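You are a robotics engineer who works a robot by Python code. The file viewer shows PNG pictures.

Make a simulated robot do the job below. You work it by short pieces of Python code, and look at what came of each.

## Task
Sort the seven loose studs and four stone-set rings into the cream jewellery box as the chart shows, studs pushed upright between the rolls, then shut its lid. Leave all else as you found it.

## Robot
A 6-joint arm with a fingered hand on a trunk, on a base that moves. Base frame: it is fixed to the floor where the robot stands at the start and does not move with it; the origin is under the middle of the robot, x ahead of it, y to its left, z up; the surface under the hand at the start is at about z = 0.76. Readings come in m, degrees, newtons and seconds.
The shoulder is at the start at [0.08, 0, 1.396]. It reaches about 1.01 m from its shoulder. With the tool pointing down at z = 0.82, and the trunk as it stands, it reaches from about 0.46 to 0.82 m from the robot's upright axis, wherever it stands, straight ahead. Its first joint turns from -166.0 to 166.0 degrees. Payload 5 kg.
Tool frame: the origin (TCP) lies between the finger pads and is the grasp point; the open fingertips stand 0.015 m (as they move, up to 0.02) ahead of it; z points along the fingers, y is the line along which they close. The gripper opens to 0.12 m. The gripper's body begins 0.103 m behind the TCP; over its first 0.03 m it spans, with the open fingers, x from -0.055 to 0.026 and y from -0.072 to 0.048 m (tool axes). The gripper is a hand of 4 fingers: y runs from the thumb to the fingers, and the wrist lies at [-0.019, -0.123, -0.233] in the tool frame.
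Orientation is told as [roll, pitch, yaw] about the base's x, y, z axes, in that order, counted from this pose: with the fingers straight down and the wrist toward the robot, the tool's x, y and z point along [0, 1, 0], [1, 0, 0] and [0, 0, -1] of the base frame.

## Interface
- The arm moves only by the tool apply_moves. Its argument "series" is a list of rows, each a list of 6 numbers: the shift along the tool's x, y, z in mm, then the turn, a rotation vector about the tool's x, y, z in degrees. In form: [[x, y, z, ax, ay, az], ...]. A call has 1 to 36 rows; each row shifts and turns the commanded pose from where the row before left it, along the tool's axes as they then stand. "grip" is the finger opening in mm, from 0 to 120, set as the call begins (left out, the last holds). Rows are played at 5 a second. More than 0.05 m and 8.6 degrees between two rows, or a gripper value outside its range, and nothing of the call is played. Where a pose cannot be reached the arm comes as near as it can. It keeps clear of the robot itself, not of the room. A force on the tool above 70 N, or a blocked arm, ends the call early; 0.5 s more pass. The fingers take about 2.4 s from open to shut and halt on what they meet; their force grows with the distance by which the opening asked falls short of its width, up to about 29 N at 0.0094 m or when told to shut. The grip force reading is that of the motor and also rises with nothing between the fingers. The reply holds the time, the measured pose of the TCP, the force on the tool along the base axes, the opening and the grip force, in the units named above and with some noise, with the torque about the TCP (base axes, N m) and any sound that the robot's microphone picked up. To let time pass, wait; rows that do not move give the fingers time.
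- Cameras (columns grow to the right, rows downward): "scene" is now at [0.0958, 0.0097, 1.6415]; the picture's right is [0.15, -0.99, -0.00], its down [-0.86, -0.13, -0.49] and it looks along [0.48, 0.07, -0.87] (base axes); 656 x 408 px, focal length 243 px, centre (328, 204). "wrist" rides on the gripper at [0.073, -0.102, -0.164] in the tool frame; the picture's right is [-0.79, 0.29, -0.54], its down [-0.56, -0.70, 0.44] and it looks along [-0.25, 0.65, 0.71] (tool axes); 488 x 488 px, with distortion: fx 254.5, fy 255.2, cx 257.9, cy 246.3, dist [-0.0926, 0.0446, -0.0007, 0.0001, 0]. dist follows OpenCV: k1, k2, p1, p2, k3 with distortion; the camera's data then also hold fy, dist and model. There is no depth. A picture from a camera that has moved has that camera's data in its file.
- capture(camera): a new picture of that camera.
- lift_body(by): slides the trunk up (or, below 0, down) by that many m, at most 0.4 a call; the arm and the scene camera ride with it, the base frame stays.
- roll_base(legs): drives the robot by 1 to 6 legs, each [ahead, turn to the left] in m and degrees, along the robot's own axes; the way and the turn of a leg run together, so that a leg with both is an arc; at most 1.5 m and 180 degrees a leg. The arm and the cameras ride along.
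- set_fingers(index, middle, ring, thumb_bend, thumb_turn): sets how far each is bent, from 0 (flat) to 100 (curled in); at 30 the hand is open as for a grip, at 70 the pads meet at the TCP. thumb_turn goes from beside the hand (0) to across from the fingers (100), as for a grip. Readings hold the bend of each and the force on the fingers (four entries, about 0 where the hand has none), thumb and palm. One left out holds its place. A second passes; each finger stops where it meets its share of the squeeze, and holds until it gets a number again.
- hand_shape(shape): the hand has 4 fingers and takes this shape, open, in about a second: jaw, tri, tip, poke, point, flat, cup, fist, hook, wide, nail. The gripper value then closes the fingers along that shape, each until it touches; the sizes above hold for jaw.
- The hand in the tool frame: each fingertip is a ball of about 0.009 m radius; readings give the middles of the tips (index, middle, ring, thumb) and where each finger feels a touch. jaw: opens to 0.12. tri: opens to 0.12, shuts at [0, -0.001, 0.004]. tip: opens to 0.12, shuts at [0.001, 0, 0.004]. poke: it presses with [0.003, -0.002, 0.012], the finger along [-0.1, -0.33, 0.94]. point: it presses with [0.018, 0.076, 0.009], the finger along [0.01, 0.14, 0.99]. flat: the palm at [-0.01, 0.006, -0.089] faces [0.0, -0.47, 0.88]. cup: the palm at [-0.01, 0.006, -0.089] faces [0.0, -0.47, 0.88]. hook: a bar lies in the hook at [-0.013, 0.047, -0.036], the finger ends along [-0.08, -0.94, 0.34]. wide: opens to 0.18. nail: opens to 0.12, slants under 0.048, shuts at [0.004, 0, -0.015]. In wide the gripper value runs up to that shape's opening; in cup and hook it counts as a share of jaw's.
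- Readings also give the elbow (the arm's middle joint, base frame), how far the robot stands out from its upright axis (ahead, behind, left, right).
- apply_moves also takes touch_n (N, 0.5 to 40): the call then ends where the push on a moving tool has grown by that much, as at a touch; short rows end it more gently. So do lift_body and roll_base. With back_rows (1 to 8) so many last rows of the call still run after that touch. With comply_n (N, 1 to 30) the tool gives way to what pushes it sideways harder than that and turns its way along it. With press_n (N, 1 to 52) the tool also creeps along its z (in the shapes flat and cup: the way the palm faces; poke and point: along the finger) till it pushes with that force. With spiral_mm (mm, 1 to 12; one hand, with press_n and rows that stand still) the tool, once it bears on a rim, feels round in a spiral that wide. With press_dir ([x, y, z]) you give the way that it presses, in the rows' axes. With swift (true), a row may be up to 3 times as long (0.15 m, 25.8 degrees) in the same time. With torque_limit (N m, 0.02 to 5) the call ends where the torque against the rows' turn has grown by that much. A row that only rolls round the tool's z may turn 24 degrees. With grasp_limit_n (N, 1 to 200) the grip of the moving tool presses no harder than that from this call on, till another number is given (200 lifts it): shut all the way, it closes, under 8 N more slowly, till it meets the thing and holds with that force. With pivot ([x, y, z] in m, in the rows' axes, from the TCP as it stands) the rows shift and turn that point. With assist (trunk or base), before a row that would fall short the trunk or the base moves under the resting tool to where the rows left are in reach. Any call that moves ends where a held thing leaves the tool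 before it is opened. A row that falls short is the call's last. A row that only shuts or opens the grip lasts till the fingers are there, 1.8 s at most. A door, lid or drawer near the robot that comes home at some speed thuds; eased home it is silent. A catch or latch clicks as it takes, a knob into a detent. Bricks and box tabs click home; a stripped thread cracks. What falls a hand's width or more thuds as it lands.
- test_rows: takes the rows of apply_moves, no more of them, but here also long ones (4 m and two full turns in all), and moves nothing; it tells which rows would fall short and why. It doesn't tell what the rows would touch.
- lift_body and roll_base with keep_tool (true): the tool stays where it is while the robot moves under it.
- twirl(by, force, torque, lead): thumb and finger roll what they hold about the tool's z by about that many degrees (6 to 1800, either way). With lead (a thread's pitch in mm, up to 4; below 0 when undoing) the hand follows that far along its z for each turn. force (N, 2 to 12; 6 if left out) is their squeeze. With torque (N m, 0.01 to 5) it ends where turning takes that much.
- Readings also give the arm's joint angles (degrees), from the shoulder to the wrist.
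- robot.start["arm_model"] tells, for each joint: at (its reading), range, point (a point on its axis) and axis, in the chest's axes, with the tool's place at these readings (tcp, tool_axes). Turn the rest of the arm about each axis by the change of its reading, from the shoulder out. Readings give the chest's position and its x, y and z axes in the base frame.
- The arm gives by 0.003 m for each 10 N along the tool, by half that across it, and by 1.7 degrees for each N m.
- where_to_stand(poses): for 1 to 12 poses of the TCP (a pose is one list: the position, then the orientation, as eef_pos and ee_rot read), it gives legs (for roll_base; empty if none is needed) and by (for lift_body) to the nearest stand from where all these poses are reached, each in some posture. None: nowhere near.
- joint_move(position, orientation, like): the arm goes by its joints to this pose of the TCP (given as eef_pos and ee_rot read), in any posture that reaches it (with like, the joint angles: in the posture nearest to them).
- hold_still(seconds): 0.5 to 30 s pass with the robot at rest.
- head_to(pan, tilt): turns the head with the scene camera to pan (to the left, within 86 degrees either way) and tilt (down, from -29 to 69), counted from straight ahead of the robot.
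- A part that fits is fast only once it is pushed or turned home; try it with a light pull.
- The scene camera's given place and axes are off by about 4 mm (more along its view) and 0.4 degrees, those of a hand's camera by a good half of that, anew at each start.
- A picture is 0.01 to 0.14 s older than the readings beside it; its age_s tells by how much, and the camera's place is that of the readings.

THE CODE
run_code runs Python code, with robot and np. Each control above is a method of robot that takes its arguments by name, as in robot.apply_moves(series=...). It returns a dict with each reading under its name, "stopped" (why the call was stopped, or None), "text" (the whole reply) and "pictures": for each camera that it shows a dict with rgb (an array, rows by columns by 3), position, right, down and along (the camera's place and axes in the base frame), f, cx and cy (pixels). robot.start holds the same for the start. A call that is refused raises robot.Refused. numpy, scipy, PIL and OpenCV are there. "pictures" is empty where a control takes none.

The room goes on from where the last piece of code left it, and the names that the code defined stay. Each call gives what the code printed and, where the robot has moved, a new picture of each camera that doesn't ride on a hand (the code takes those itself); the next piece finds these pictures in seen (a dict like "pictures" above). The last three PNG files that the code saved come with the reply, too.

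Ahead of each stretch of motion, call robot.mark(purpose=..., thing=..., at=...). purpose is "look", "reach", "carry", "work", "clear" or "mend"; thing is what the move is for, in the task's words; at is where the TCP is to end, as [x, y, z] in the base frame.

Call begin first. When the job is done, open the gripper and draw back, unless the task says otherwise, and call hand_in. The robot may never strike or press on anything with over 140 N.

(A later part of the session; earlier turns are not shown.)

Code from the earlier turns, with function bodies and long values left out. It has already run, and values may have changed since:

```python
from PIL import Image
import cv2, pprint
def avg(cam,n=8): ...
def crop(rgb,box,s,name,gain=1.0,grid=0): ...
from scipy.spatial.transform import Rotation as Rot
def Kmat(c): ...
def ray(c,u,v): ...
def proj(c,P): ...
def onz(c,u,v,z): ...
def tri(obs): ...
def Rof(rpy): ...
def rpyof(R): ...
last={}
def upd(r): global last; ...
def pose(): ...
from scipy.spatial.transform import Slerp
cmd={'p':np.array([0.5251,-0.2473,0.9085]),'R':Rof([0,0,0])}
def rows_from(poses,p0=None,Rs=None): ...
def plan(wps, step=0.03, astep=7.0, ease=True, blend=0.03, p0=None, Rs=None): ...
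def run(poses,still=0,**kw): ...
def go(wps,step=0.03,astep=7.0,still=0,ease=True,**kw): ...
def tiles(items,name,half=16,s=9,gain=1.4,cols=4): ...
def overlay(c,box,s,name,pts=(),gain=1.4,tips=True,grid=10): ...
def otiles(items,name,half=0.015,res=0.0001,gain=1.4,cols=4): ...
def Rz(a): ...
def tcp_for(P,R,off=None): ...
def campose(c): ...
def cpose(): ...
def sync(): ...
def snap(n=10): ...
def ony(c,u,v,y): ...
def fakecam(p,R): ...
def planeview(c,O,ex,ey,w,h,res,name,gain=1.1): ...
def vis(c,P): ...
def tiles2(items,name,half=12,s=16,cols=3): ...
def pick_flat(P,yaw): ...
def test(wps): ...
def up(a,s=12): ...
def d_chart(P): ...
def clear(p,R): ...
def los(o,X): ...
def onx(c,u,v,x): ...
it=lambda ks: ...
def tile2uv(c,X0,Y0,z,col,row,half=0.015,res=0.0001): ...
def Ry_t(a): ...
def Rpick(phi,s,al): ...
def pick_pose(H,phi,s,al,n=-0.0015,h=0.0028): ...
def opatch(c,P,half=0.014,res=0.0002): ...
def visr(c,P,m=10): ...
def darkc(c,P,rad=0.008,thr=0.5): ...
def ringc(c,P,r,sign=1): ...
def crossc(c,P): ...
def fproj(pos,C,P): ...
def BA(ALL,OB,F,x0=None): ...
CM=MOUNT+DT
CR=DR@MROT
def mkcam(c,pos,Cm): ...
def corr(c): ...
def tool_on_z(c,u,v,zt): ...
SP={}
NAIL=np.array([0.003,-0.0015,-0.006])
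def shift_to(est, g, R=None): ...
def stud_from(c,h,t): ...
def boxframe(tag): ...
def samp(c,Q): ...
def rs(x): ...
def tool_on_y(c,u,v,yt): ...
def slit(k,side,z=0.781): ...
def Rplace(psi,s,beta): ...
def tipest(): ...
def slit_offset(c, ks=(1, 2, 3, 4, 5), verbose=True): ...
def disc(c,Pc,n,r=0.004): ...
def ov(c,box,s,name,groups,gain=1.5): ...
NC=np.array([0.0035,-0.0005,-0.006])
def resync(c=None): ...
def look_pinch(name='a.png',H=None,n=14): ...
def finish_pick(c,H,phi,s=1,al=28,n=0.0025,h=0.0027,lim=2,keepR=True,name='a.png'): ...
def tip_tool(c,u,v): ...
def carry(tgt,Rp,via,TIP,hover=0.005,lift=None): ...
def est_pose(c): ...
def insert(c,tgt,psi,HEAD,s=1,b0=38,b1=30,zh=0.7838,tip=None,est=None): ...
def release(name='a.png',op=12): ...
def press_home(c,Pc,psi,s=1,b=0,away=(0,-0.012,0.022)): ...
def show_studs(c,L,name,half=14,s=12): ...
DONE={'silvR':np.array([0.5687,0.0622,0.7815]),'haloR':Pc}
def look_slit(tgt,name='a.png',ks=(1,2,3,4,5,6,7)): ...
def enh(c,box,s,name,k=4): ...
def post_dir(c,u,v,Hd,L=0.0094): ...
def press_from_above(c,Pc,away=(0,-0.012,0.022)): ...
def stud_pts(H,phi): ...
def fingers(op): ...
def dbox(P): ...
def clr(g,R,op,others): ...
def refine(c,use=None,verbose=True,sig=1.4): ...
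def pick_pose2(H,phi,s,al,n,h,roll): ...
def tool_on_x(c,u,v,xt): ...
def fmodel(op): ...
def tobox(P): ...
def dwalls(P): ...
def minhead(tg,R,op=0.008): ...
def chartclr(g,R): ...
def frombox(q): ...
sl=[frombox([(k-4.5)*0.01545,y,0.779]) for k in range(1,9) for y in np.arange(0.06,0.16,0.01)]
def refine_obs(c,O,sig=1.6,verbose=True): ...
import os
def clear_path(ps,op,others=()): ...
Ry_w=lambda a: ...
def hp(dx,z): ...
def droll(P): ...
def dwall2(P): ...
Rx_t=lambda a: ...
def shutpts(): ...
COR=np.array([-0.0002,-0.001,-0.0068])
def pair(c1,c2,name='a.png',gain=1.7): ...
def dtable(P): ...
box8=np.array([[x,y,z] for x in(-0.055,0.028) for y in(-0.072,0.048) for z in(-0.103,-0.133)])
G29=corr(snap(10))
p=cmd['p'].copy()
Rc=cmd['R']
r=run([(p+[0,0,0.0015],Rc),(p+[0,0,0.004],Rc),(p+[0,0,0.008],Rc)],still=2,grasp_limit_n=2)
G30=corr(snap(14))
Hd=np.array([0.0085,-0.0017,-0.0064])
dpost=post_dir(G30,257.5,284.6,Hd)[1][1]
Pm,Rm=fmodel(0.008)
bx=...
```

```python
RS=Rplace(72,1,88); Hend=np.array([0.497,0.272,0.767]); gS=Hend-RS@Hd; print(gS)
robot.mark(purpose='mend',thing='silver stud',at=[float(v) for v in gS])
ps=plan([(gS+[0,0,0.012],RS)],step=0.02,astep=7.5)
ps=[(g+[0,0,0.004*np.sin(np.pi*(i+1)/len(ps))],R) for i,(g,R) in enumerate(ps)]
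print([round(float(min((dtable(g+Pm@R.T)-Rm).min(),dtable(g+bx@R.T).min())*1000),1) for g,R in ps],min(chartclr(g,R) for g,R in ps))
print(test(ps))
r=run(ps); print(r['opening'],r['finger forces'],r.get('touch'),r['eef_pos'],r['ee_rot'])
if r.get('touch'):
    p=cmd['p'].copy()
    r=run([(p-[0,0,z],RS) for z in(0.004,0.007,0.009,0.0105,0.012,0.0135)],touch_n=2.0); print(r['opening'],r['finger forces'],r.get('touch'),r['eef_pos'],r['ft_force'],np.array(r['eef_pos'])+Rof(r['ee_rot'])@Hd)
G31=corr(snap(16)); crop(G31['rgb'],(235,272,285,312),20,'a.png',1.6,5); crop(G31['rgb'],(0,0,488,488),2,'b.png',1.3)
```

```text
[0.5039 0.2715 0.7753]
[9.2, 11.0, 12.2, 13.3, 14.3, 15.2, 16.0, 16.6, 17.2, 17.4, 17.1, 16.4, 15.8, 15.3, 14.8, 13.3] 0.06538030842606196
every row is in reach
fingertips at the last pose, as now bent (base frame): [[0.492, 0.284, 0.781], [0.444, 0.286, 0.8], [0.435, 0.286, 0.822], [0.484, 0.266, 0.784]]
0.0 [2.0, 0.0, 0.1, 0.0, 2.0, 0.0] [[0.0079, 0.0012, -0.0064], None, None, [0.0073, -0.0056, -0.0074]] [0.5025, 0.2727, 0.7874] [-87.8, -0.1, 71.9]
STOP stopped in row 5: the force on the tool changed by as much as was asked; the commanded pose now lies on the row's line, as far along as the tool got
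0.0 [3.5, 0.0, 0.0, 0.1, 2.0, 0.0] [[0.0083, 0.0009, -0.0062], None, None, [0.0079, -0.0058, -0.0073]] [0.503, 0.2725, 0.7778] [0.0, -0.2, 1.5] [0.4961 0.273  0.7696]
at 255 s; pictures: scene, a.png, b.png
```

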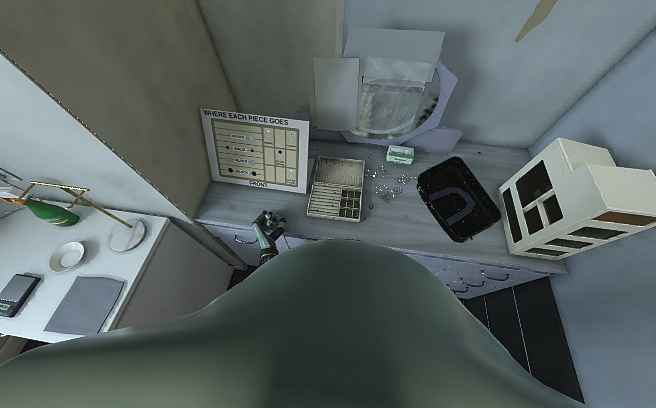

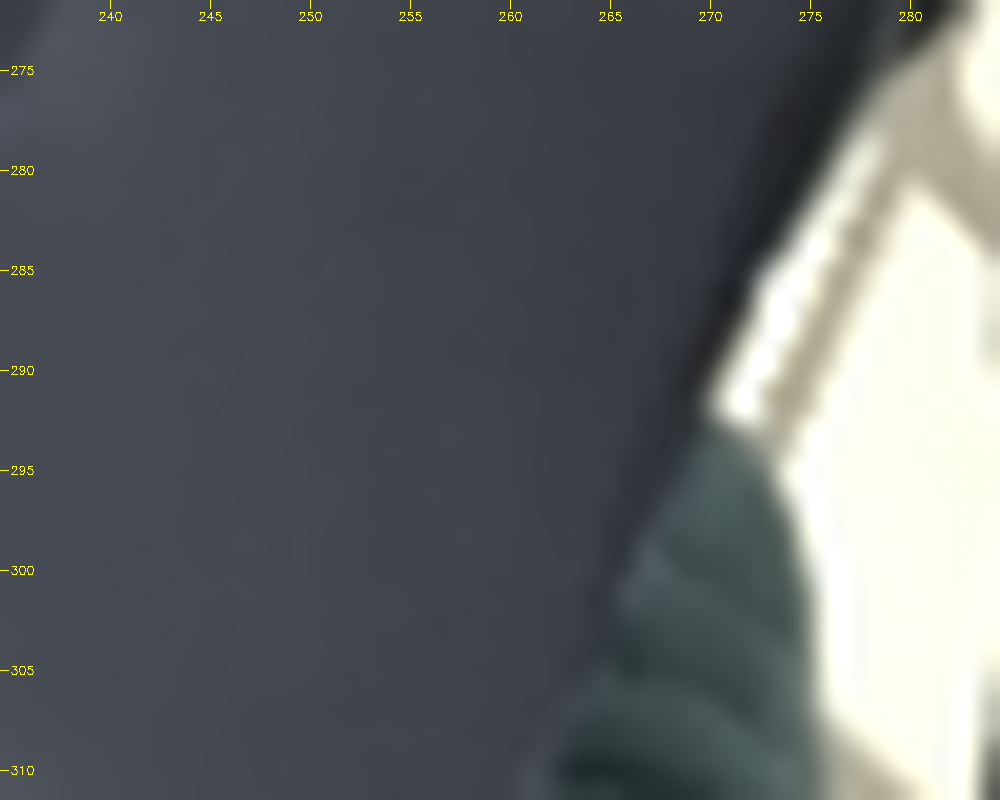

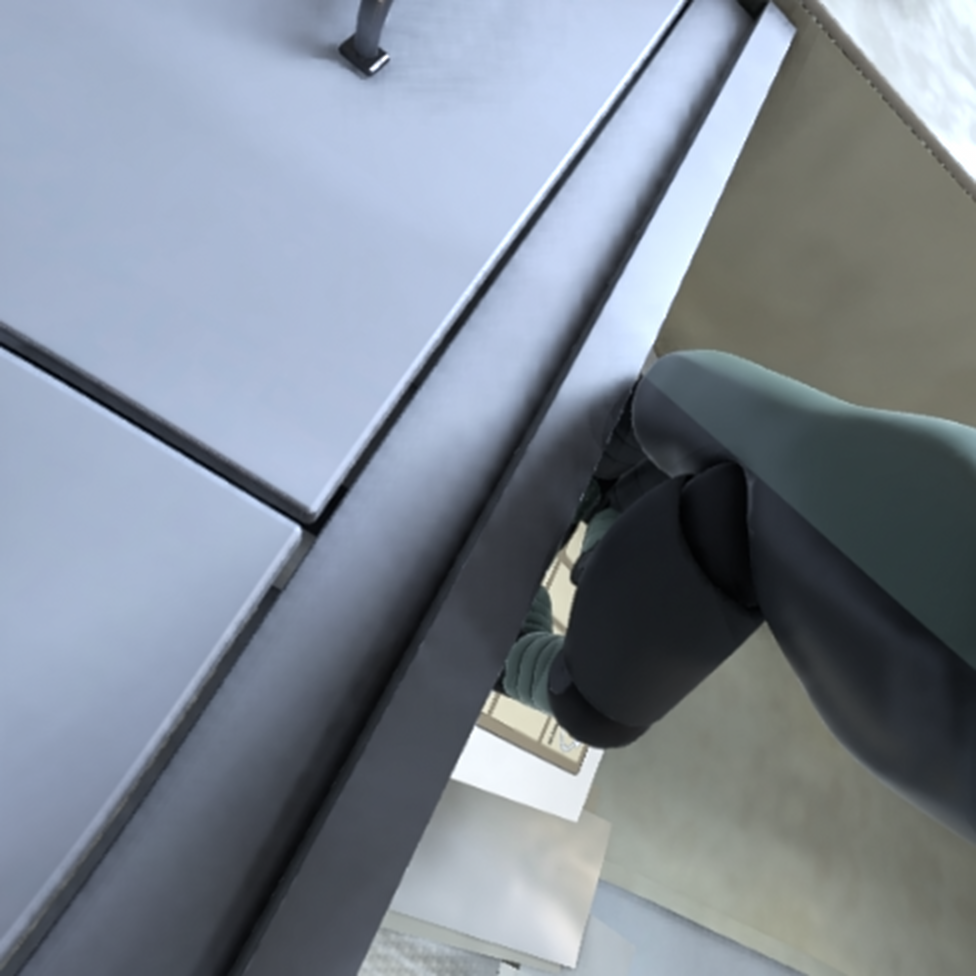

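```python
p=cmd['p'].copy(); Rc=cmd['R']
r=run([(p+[0,0,0.0003],Rc)],still=3,grip=18); print(r['opening'],r['finger forces'])
R=Rof([0,0,68])@Ry_t(10); u=np.array([np.cos(np.radians(158)),np.sin(np.radians(158)),0])
N=np.array([0.496,0.273,0.776])-0.016*u; g=N-R@NAIL
robot.mark(purpose='mend',thing='silver stud',at=[float(v) for v in g])
p=cmd['p'].copy()
ps=[(p+[0,0,0.004],Rc),(p+[0,0,0.011],Rc)]+plan([(g,R)],step=0.012,astep=8,p0=p+[0,0,0.011],Rs=Rc)
Pm,Rm=fmodel(0.018); print([round(float(min((dtable(g_+Pm@R_.T)-Rm).min(),dtable(g_+bx@R_.T).min())*1000),1) for g_,R_ in ps],min(chartclr(g_,R_) for g_,R_ in ps))
r=run(ps,still=3)
G32=corr(snap(24)); overlay(G32,(205,265,285,325),14,'a.png',tips=False,pts=[np.array([0.496,0.273,0.7637])],gain=1.6)
```

```text
0.0181 [0.8, 0.1, 0.1, 0.1, 0.1, 0.0]
[7.6, 14.6, 15.6, 16.1, 16.8, 17.5, 18.1, 18.6, 18.9, 18.7, 18.5, 18.3, 18.0, 17.6, 16.1, 15.2] 0.0729388661086867
at 262 s; pictures: scene, a.png
```

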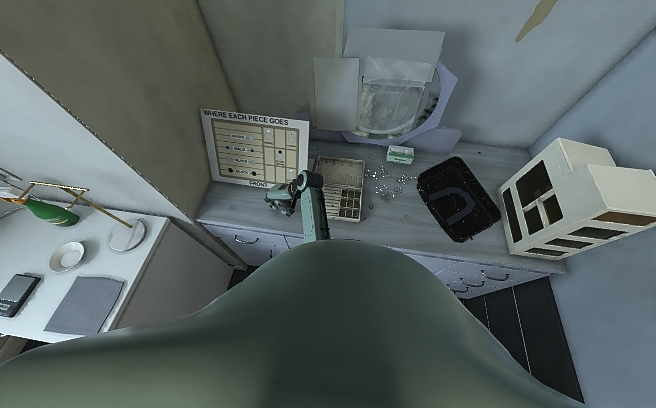

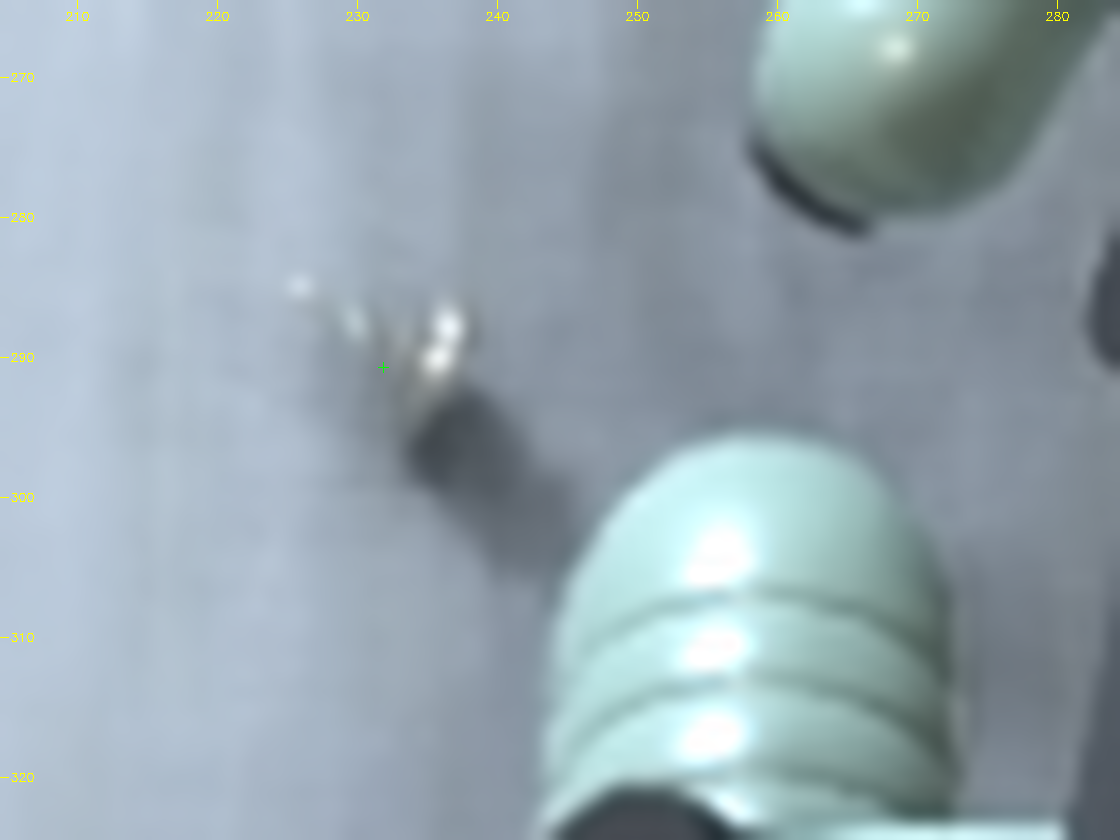

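```python
Hs,phs,Ls=stud_from(G32,(235.0,290.5),(225.6,284.6)); print(Hs,phs,Ls)
g,R=pick_pose(Hs,phs,1,28,0.003,0.0032); off=cmd['p']-G32['tp']; off[2]=cmd['p'][2]-est_pose(G32)[2]; print(off,chartclr(g,R),test([(g,R)]).split('\n')[0])
robot.mark(purpose='reach',thing='silver stud',at=[float(v) for v in g])
ps=plan([(g+off+[0,0,0.011],R),(g+off+[0,0,0.005],R)],step=0.008,astep=7)
print(clear_path(ps,0.02,[stud_pts(Hs,phs)])[:,1:].T)
r=run(ps,still=3,grip=22); print(r['finger forces'])
G33=corr(snap(20)); ov(G33,(240,278,280,310),24,'a.png',[((0,255,0),stud_pts(Hs,phs))],1.8); crop(G33['rgb'],(240,278,280,310),24,'b.png',1.8,5)
print(G33['tp']+G33['tR']@NAIL,np.array(last['eef_pos'])+Rof(last['ee_rot'])@NAIL)
```

```text
[0.4987 0.2735 0.7637] 140.65764829656175 0.00971327783577169
[-0.0005 -0.     -0.0006] 0.058210582710842784 every row is in reach
[[17.3 15.8 14.7 12.7 11.5 10.1]
 [14.7 13.8 12.6 11.4  8.4  5.1]]
[0.1, 0.0, 0.0, 0.0, 0.0, 0.1]
[0.4958 0.2762 0.7692] [0.4964 0.2754 0.7692]
at 264 s; pictures: scene, a.png, b.png
```

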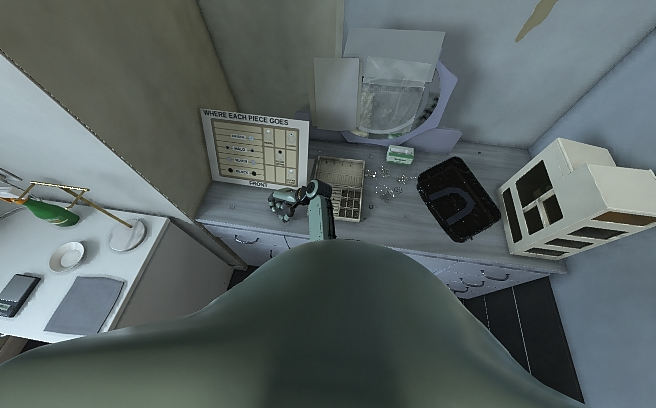

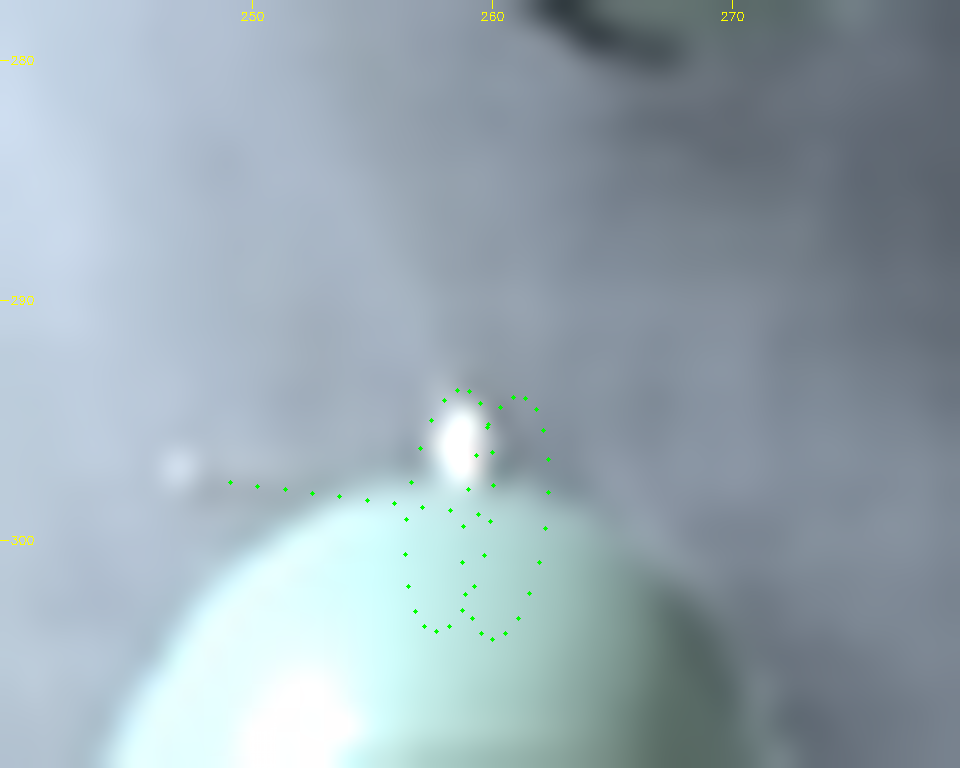

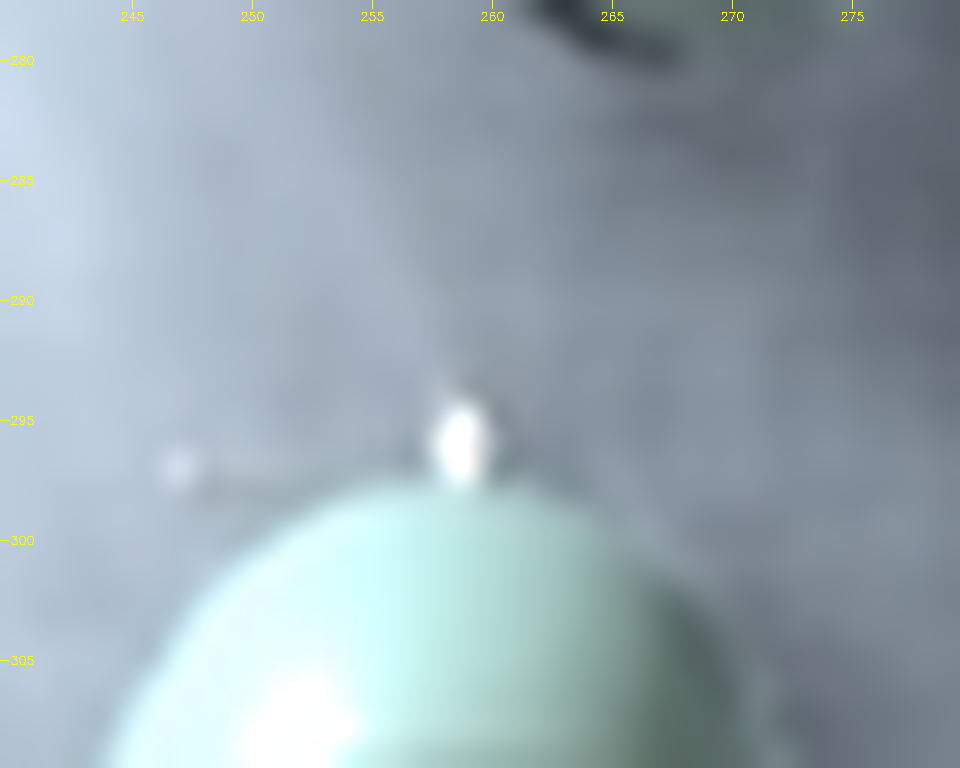

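```python
Hs2,ph2,L2=stud_from(G33,(258.5,298.4),(246.7,296.9)); print(Hs2,ph2,L2)
c1,c2=finish_pick(G33,Hs2,(ph2+phs)/2,1,28,n=0.003,h=0.0032)
```

```text
[0.4982 0.2742 0.7637] 141.93616571347155 0.010165209063974806
move [-0.    -0.    -0.006] 0.8056828878399414
down [0.1, 0.0, 0.0, 0.1, 0.0, 0.0] [-0.41, 0.08, 0.08]
nail-H [-2.1367  1.8573 -0.6463]
closed 0.0011 [2.1, 0.0, 0.0, 0.0, 2.1, 0.1] [[0.0009, 0.0012, -0.0071], None, None, [0.0008, -0.0067, -0.0079]]
at 267 s; pictures: scene, a.png
```

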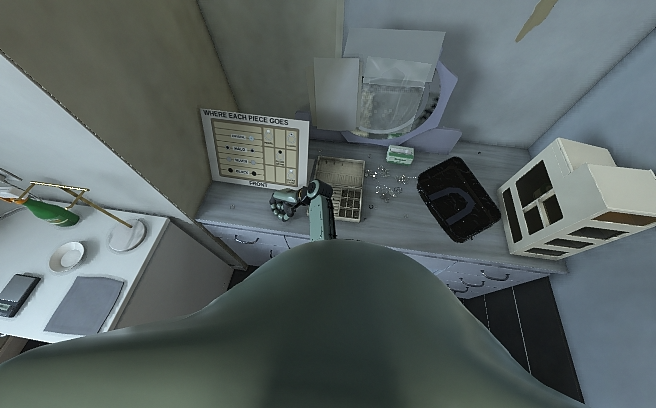

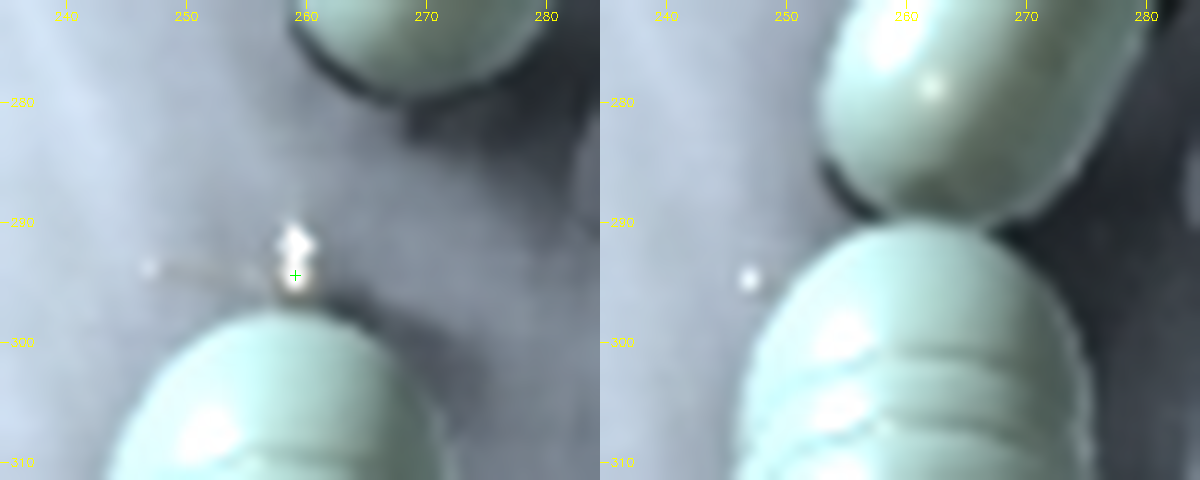

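```python
HEAD=np.array([0.0010,-0.0026,-0.0076]); TIP=tip_tool(c2,246.4,294.2); print(TIP,np.linalg.norm(TIP-HEAD),post_dir(c2,246.4,294.2,HEAD,0.0098)[0])
tgt=slit(3,'L')-[0,0.002,0]
for b in(38,33,30): print(b,(Rplace(5,1,b)@(TIP-HEAD)*1000).round(1))
Rp=Rplace(5,1,36)
robot.mark(purpose='carry',thing='silver stud',at=[float(v) for v in np.array([tgt[0],tgt[1],0.785])-Rp@HEAD])
Rm_=Slerp([0,1],Rot.from_matrix(np.array([cmd['R'],Rp])))(0.55).as_matrix()
via=[(np.array([0.53,0.195,0.812]),Rm_)]
gq=tgt-Rp@TIP; p0=cmd['p']
ps=plan([(p0+[0,0,0.035],cmd['R'])]+via+[(gq+[0,0,0.028],Rp),(gq+[0,0,0.007],Rp)],step=0.03,astep=7.5)
print(min(chartclr(g_,R_) for g_,R_ in ps),clear_path(ps,0.002)[:,0])
g=carry(tgt,Rp,via,TIP,hover=0.007)
G34=corr(snap(20))
print('tip',G34['tp']+G34['tR']@TIP,np.array(last['eef_pos'])+Rof(last['ee_rot'])@TIP,tgt)
overlay(G34,(225,270,280,315),18,'a.png',tips=False,pts=[tgt+[0,y,-0.001] for y in(-0.01,0,0.01)],gain=1.4)
ov(G34,(170,190,300,350),7,'b.png',[((255,255,0),sl),((0,255,0),list(DONE.values()))],1.2)
```

```text
[ 0.0079 -0.003  -0.0004] 0.009981321275716354 (array([ 0.0081, -0.0032, -0.0008]), array([ 0.7197, -0.0648,  0.6913]))
38 [-0.4  0.9 -9.9]
33 [-0.5  1.8 -9.8]
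30 [-0.6  2.3 -9.7]
0.04263774072680193 [58.9 68.2 70.7 65.5 60.5 55.7 50.1 41.8 33.7 28.2 25.6 24.6 15.9  3.7]
0.0 [0.1, 0.0, 0.0, 0.1, 0.0, 0.0] None
tip [0.5674 0.1232 0.7898] [0.5672 0.1244 0.7897] [0.5677 0.1227 0.781 ]
at 270 s; pictures: scene, a.png, b.png
```

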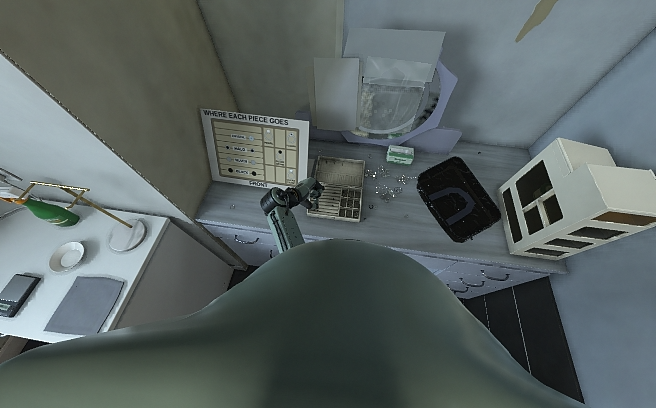

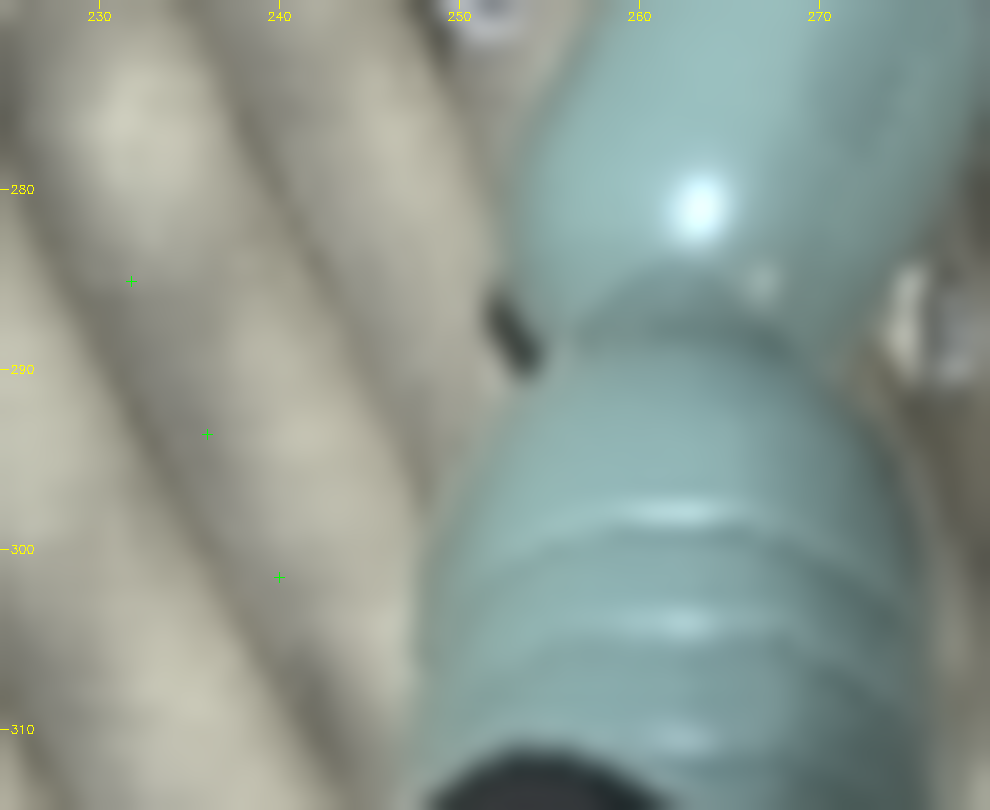

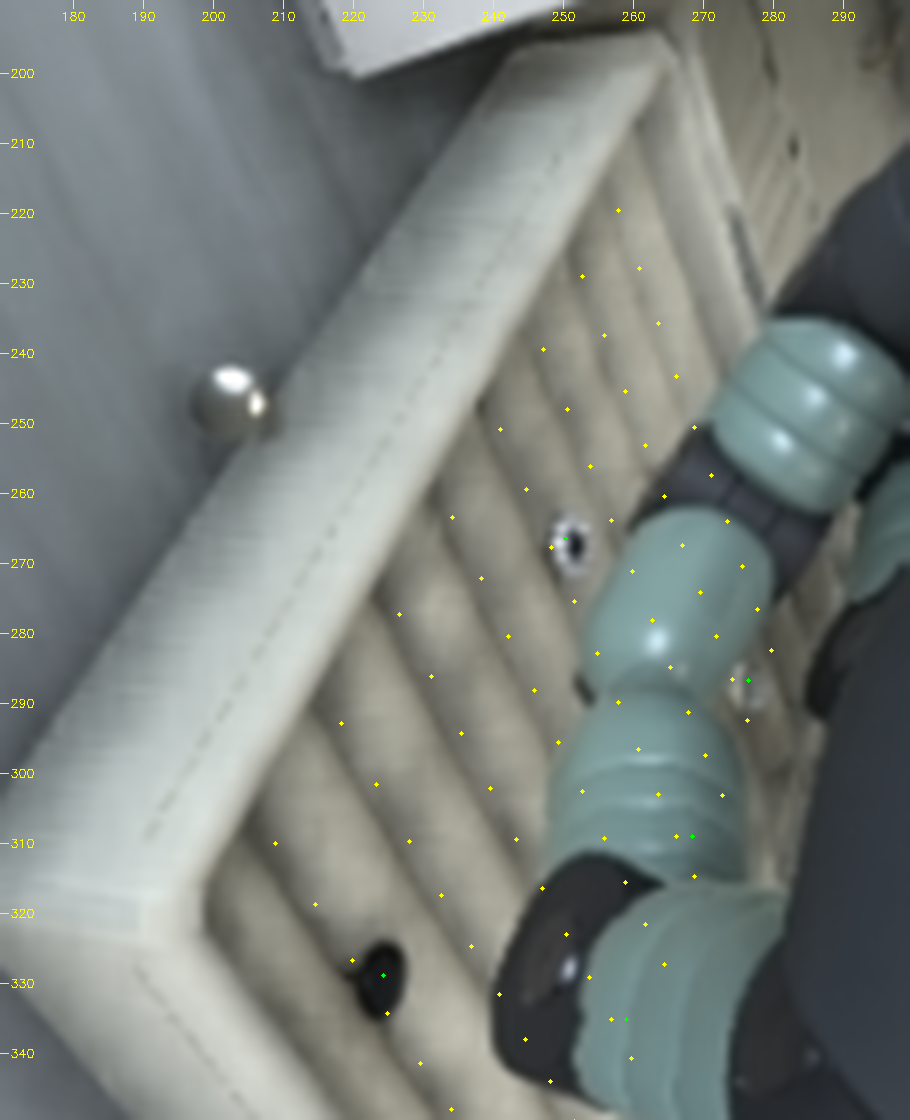

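```python
G34=corr(snap(30)); G34r=refine_obs(G34,[(DONE['haloL'],(250.7,267.0)),(DONE['blackL'],(223.5,329.3))])
crop(G34['rgb'],(186,232,222,264),28,'a.png',1.5,5)
for z in(0.7612,0.7637): print(onz(G34r,202.2,247.2,z),tobox(onz(G34r,202.2,247.2,z)[None]))
print(onz(G34r,208.5,250,0.76),tobox(onz(G34r,208.5,250,0.76)[None]),tobox(onz(G34r,180,292,0.76)[None]),G34r['position'])
S3=avg('scene',30); crop(S3['rgb'],(285,180,325,220),20,'b.png',1.6,5)
```

```text
refine [ 0.41  0.16  0.11 -0.    0.02  0.03] [-0.6 -0.2  0.4  0.1]
[0.5779 0.1639 0.7612] [[-0.0124  0.172   0.7612]]
[0.5754 0.1659 0.7637] [[-0.0149  0.1741  0.7637]]
[0.5841 0.1559 0.76  ] [[-0.0064  0.164   0.76  ]] [[-0.0511  0.1642  0.76  ]] [0.4529 0.264  0.884 ]
at 270 s; pictures: a.png, b.png
```

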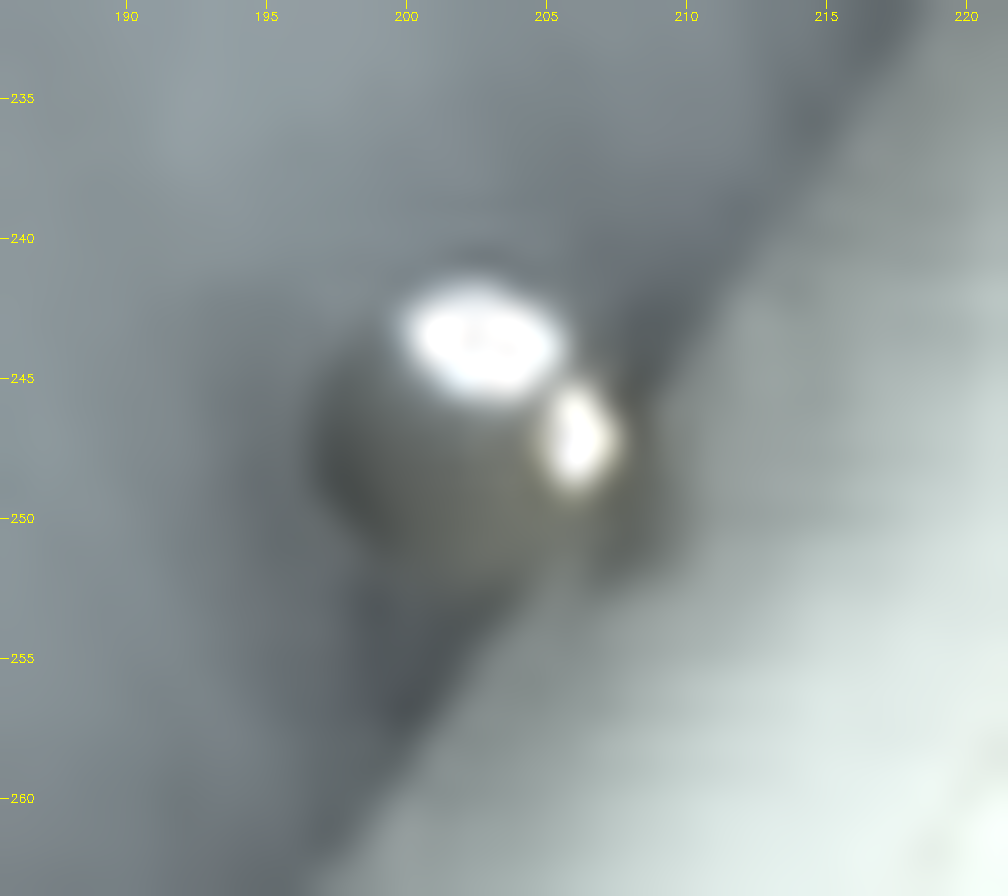

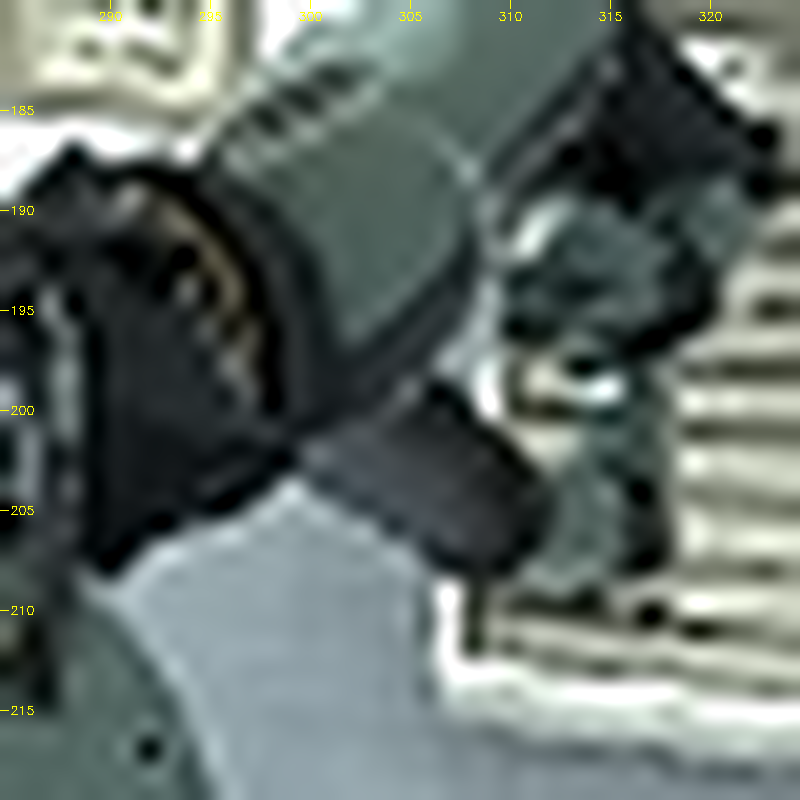

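```python
Hs=onz(G34r,202.2,247.2,0.7637)
R=Rof([0,0,0])@Ry_t(6); N=np.array([Hs[0]-0.022,Hs[1]+0.002,0.796]); g=N-R@NAIL
cf=mkcam(G34['raw'] if 'raw' in G34 else G34,g+R@CM,R@CR); print(proj(cf,Hs))
robot.mark(purpose='mend',thing='silver stud',at=[float(v) for v in g])
ps=plan([(g,R)],step=0.015,astep=7.5); print(clear_path(ps,0.018)[:,0],min(chartclr(g_,R_) for g_,R_ in ps))
r=run(ps,still=3,grip=20)
G35=corr(snap(30)); uv=proj(G35,Hs)[0]; print(uv)
crop(G35['rgb'],(int(uv[0])-18,int(uv[1])-18,int(uv[0])+18,int(uv[1])+18),26,'a.png',1.6,5)
ov(G35,(180,200,330,350),6,'b.png',[((255,255,0),sl),((0,255,0),list(DONE.values())),((255,0,0),[frombox([x,0.164,0.76]) for x in np.arange(-0.075,0.076,0.005)]),((0,0,255),[frombox([x,0.164,0.789]) for x in np.arange(-0.075,0.076,0.005)])],1.3)
```

```text
[[248.6893 287.8988]]
[4.2 4.8 5.5 6.1 6.7 7.6 7.2 8. ] 0.04259344755939817
[249.99   287.2038]
at 273 s; pictures: scene, a.png, b.png
```

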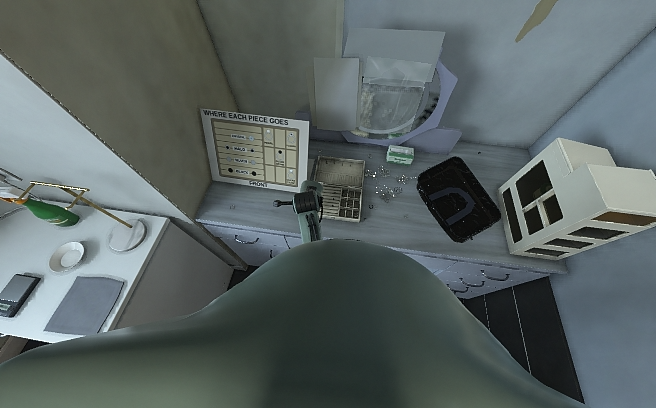

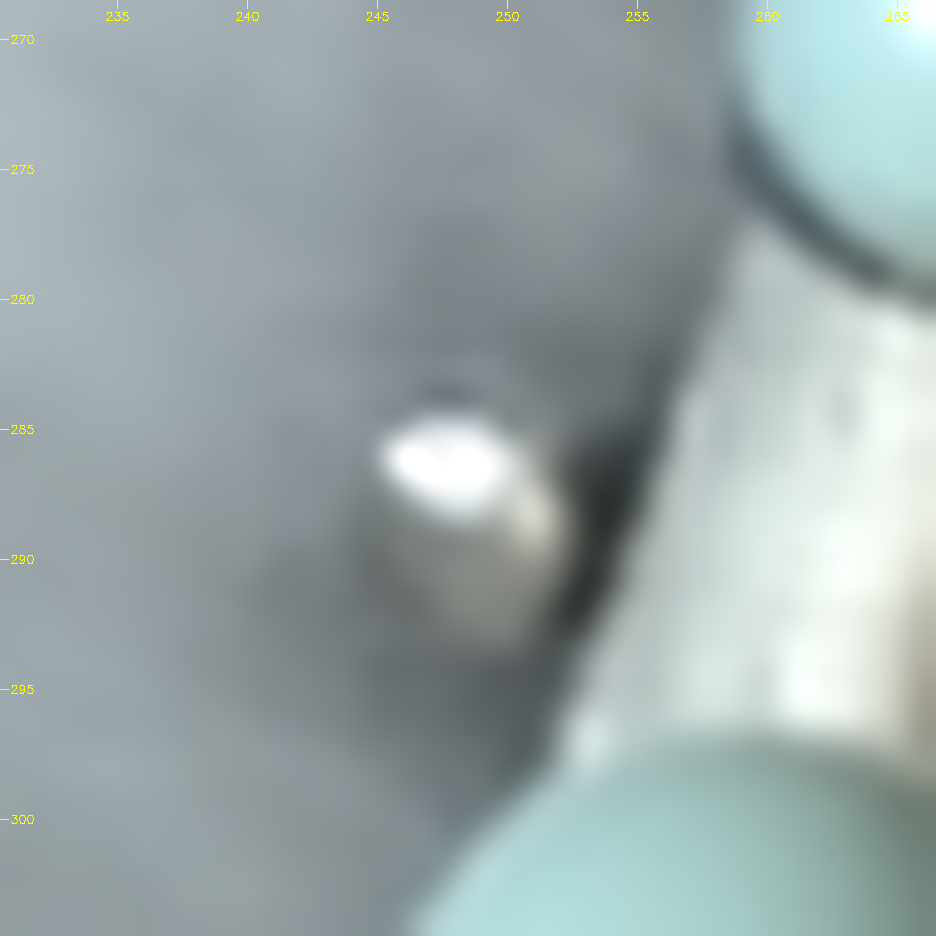

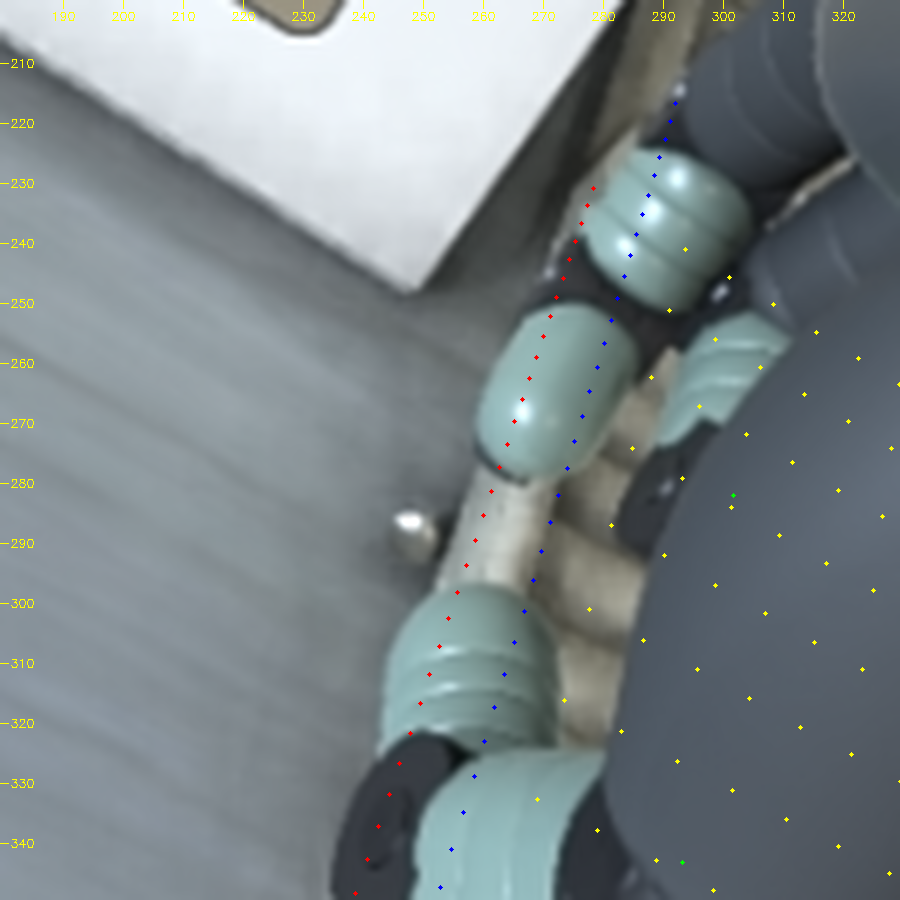

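```python
Hs,e=tri([(G34r,202.2,247.2),(G35,248.3,288.7)]); print(Hs,e,onz(G35,248.3,288.7,0.7637),tobox(Hs[None]))
H35=onz(G35,248.3,288.7,0.7637); H34=onz(G34r,202.2,247.2,0.7637)
T=[];U=[]
for ph in(-15,-35,-55,-75):
    ov(G35,(238,277,262,301),12,'t1.png',[((0,255,0),stud_pts(H35,ph))],1.7); T.append(np.array(Image.open('t1.png')))
    ov(G34r,(192,236,216,260),12,'t1.png',[((0,255,0),stud_pts(H34,ph))],1.7); U.append(np.array(Image.open('t1.png')))
os.remove('t1.png'); Image.fromarray(np.vstack([np.hstack(T),np.hstack(U)])).save('a.png')
a=np.asarray(G35['rgb'],np.float32)[277:301,238:262]; a=cv2.resize(a,None,fx=36,fy=36,interpolation=cv2.INTER_CUBIC); a=np.clip((a-15)*3.2,0,255).astype(np.uint8); Image.fromarray(a).save('b.png')
print([tobox(onz(G35,u,v,0.762)[None]) for u,v in((256.3,284),(253.2,293))])
```

```text
[0.5719 0.168  0.7665] [array([-0.3,  0.8]), array([-0.1, -0.7])] [0.573  0.167  0.7637] [[-0.0184  0.1763  0.7665]]
[array([[-0.0071,  0.1687,  0.762 ]]), array([[-0.0177,  0.1687,  0.762 ]])]
at 273 s; pictures: a.png, b.png
```

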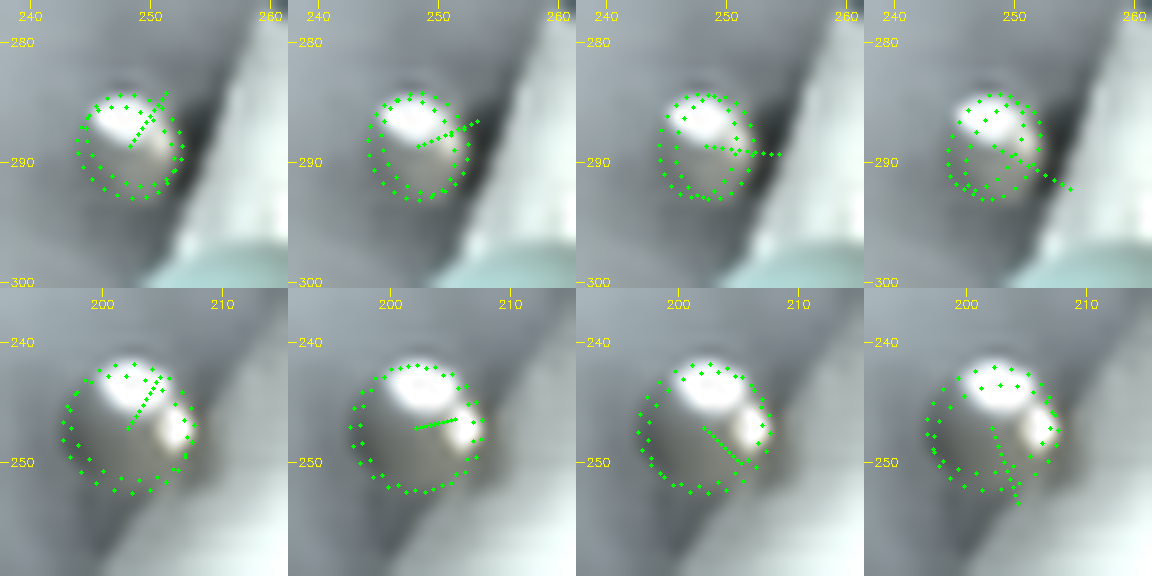

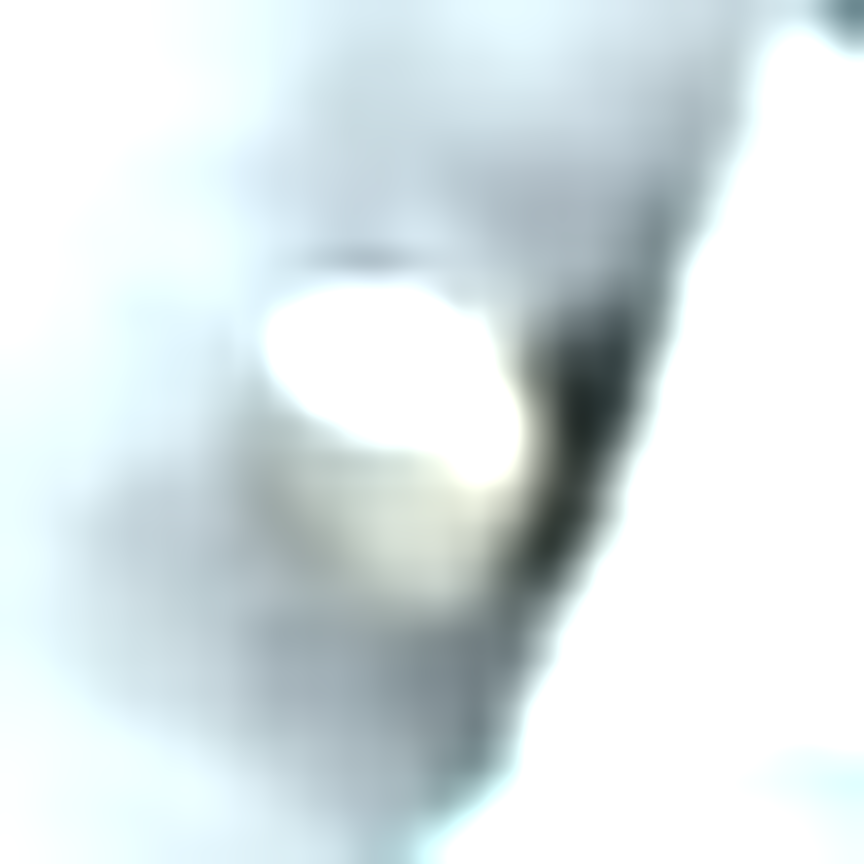

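```python
SP['silv1']=((H35+H34)/2,-35.0)
Hb,phb=SP['black1']; B=stud_pts(Hb,phb); print(tobox(Hb[None]))
def shutmodel():
    Pm,Rm=fmodel(-0.005); k=Rm>0; Pm=Pm[k]; Rm=Rm[k]
    return np.vstack([Pm,[[-0.036,0.027,-0.039],[-0.014,0.027,-0.039]]]),np.r_[Rm,0.0105,0.0105]
Ps,Rs_=shutmodel()
for psi in(-8,0,8):
  for al in(10,20,27):
    R=Rof([0,0,psi])@Ry_t(al); N=np.array([Hb[0]-0.0012,-0.058,0.7605]); g=N-R@NC
    g[2]+=0.7608-((g+Ps@R.T)[:,2]-Rs_).min()
    while min(dbox(p)-r for p,r in zip(g+Ps@R.T,Rs_))<0.001: g[1]-=0.0002
    print(psi,al,(g+R@NC).round(4),(g+R@COR).round(4),'stud clr',round(min((np.linalg.norm(B-p,axis=1)-r).min() for p,r in zip(g+Ps@R.T,Rs_))*1000,1))
```

```text
[[-0.0558 -0.0656  0.7637]]
-8 10 [ 0.5369 -0.0676  0.7607] [ 0.5358 -0.0713  0.7608] stud clr -0.5
-8 20 [ 0.5369 -0.0652  0.7608] [ 0.5358 -0.0688  0.7603] stud clr -0.2
-8 27 [ 0.5369 -0.0634  0.7611] [ 0.5359 -0.067   0.7601] stud clr 0.1
0 10 [ 0.5369 -0.0666  0.7607] [ 0.5364 -0.0704  0.7608] stud clr -0.7
0 20 [ 0.5369 -0.0652  0.7608] [ 0.5364 -0.069   0.7603] stud clr -1.1
0 27 [ 0.5369 -0.064   0.7611] [ 0.5364 -0.0677  0.7601] stud clr -1.2
8 10 [ 0.5369 -0.069   0.7607] [ 0.5369 -0.0728  0.7608] stud clr -2.1
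8 20 [ 0.5369 -0.0662  0.7608] [ 0.5369 -0.07    0.7603] stud clr -2.3
8 27 [ 0.5369 -0.065   0.7611] [ 0.5369 -0.0687  0.7601] stud clr -2.6
at 273 s; pictures: none, as the robot has not moved
```

```python
RW=Rof([0,0,-10])@Ry_t(23)
best=[]
for dx in np.arange(-0.004,0.0021,0.001):
    g=np.array([Hb[0]+dx,-0.060,0.7628])-RW@COR
    while min(dbox(p)-r for p,r in zip(g+Ps@RW.T,Rs_))<0.001: g[1]-=0.0002
    best.append((round(min((np.linalg.norm(B-p,axis=1)-r).min() for p,r in zip(g+Ps@RW.T,Rs_))*1000,1),dx,g))
print([(a,round(b,4)) for a,b,c in best]); gW=max(best,key=lambda t:t[0])[2]; print(gW,gW+RW@COR)
robot.mark(purpose='reach',thing='black stud',at=[float(v) for v in gW])
Rm_=Slerp([0,1],Rot.from_matrix(np.array([cmd['R'],RW])))(0.5).as_matrix()
ps=plan([(np.array([0.548,0.10,0.806]),Rm_),(gW+[0,-0.004,0.042],RW),(gW+[0,-0.004,0.012],RW)],step=0.03,astep=7)
print([round(min(dbox(p)-r for p,r in zip(g_+Ps@R_.T,Rs_))*1000,1) for g_,R_ in ps])
r=run(ps,still=3,grip=0,grasp_limit_n=2); print(r['finger forces'],r['fingertips'])
G36=refine(snap(16))
ov(G36,(190,220,320,350),8,'a.png',[((0,255,0),B),((255,0,0),[frombox([x,-0.048,0.762]) for x in np.arange(-0.075,0.076,0.005)]),((0,0,255),[frombox([x,-0.048,0.787]) for x in np.arange(-0.075,0.076,0.005)])],1.4)
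print(G36['tp'],gW)
```

```text
[(np.float64(-0.1), np.float64(-0.004)), (np.float64(0.4), np.float64(-0.003)), (np.float64(1.0), np.float64(-0.002)), (np.float64(0.5), np.float64(-0.001)), (np.float64(-0.2), np.float64(0.0)), (np.float64(-0.8), np.float64(0.001)), (np.float64(-1.3), np.float64(0.002))]
[ 0.5375 -0.0662  0.7566] [ 0.5361 -0.0688  0.7628]
[np.float64(10.5), np.float64(16.1), np.float64(21.9), np.float64(23.0), np.float64(21.8), np.float64(20.6), np.float64(19.3), np.float64(18.1), np.float64(14.8), np.float64(8.7), np.float64(5.2)]
[0.0, 0.0, 0.1, 0.0, 0.0, 0.0] [[0.006, 0.0055, -0.0139], [-0.0105, -0.0049, -0.0597], [-0.033, -0.0074, -0.0703], [0.0019, -0.0094, -0.0173]]
refine ['c00', 'c01', 'c10', 'c11'] [ 0.02  1.11 -0.28  0.01  0.01  0.01] [ 0.1 -0.  -0.1 -0.1  0.   0.1 -0.1  0. ]
[ 0.5389 -0.0696  0.7724] [ 0.5375 -0.0662  0.7566]
at 276 s; pictures: scene, a.png
```

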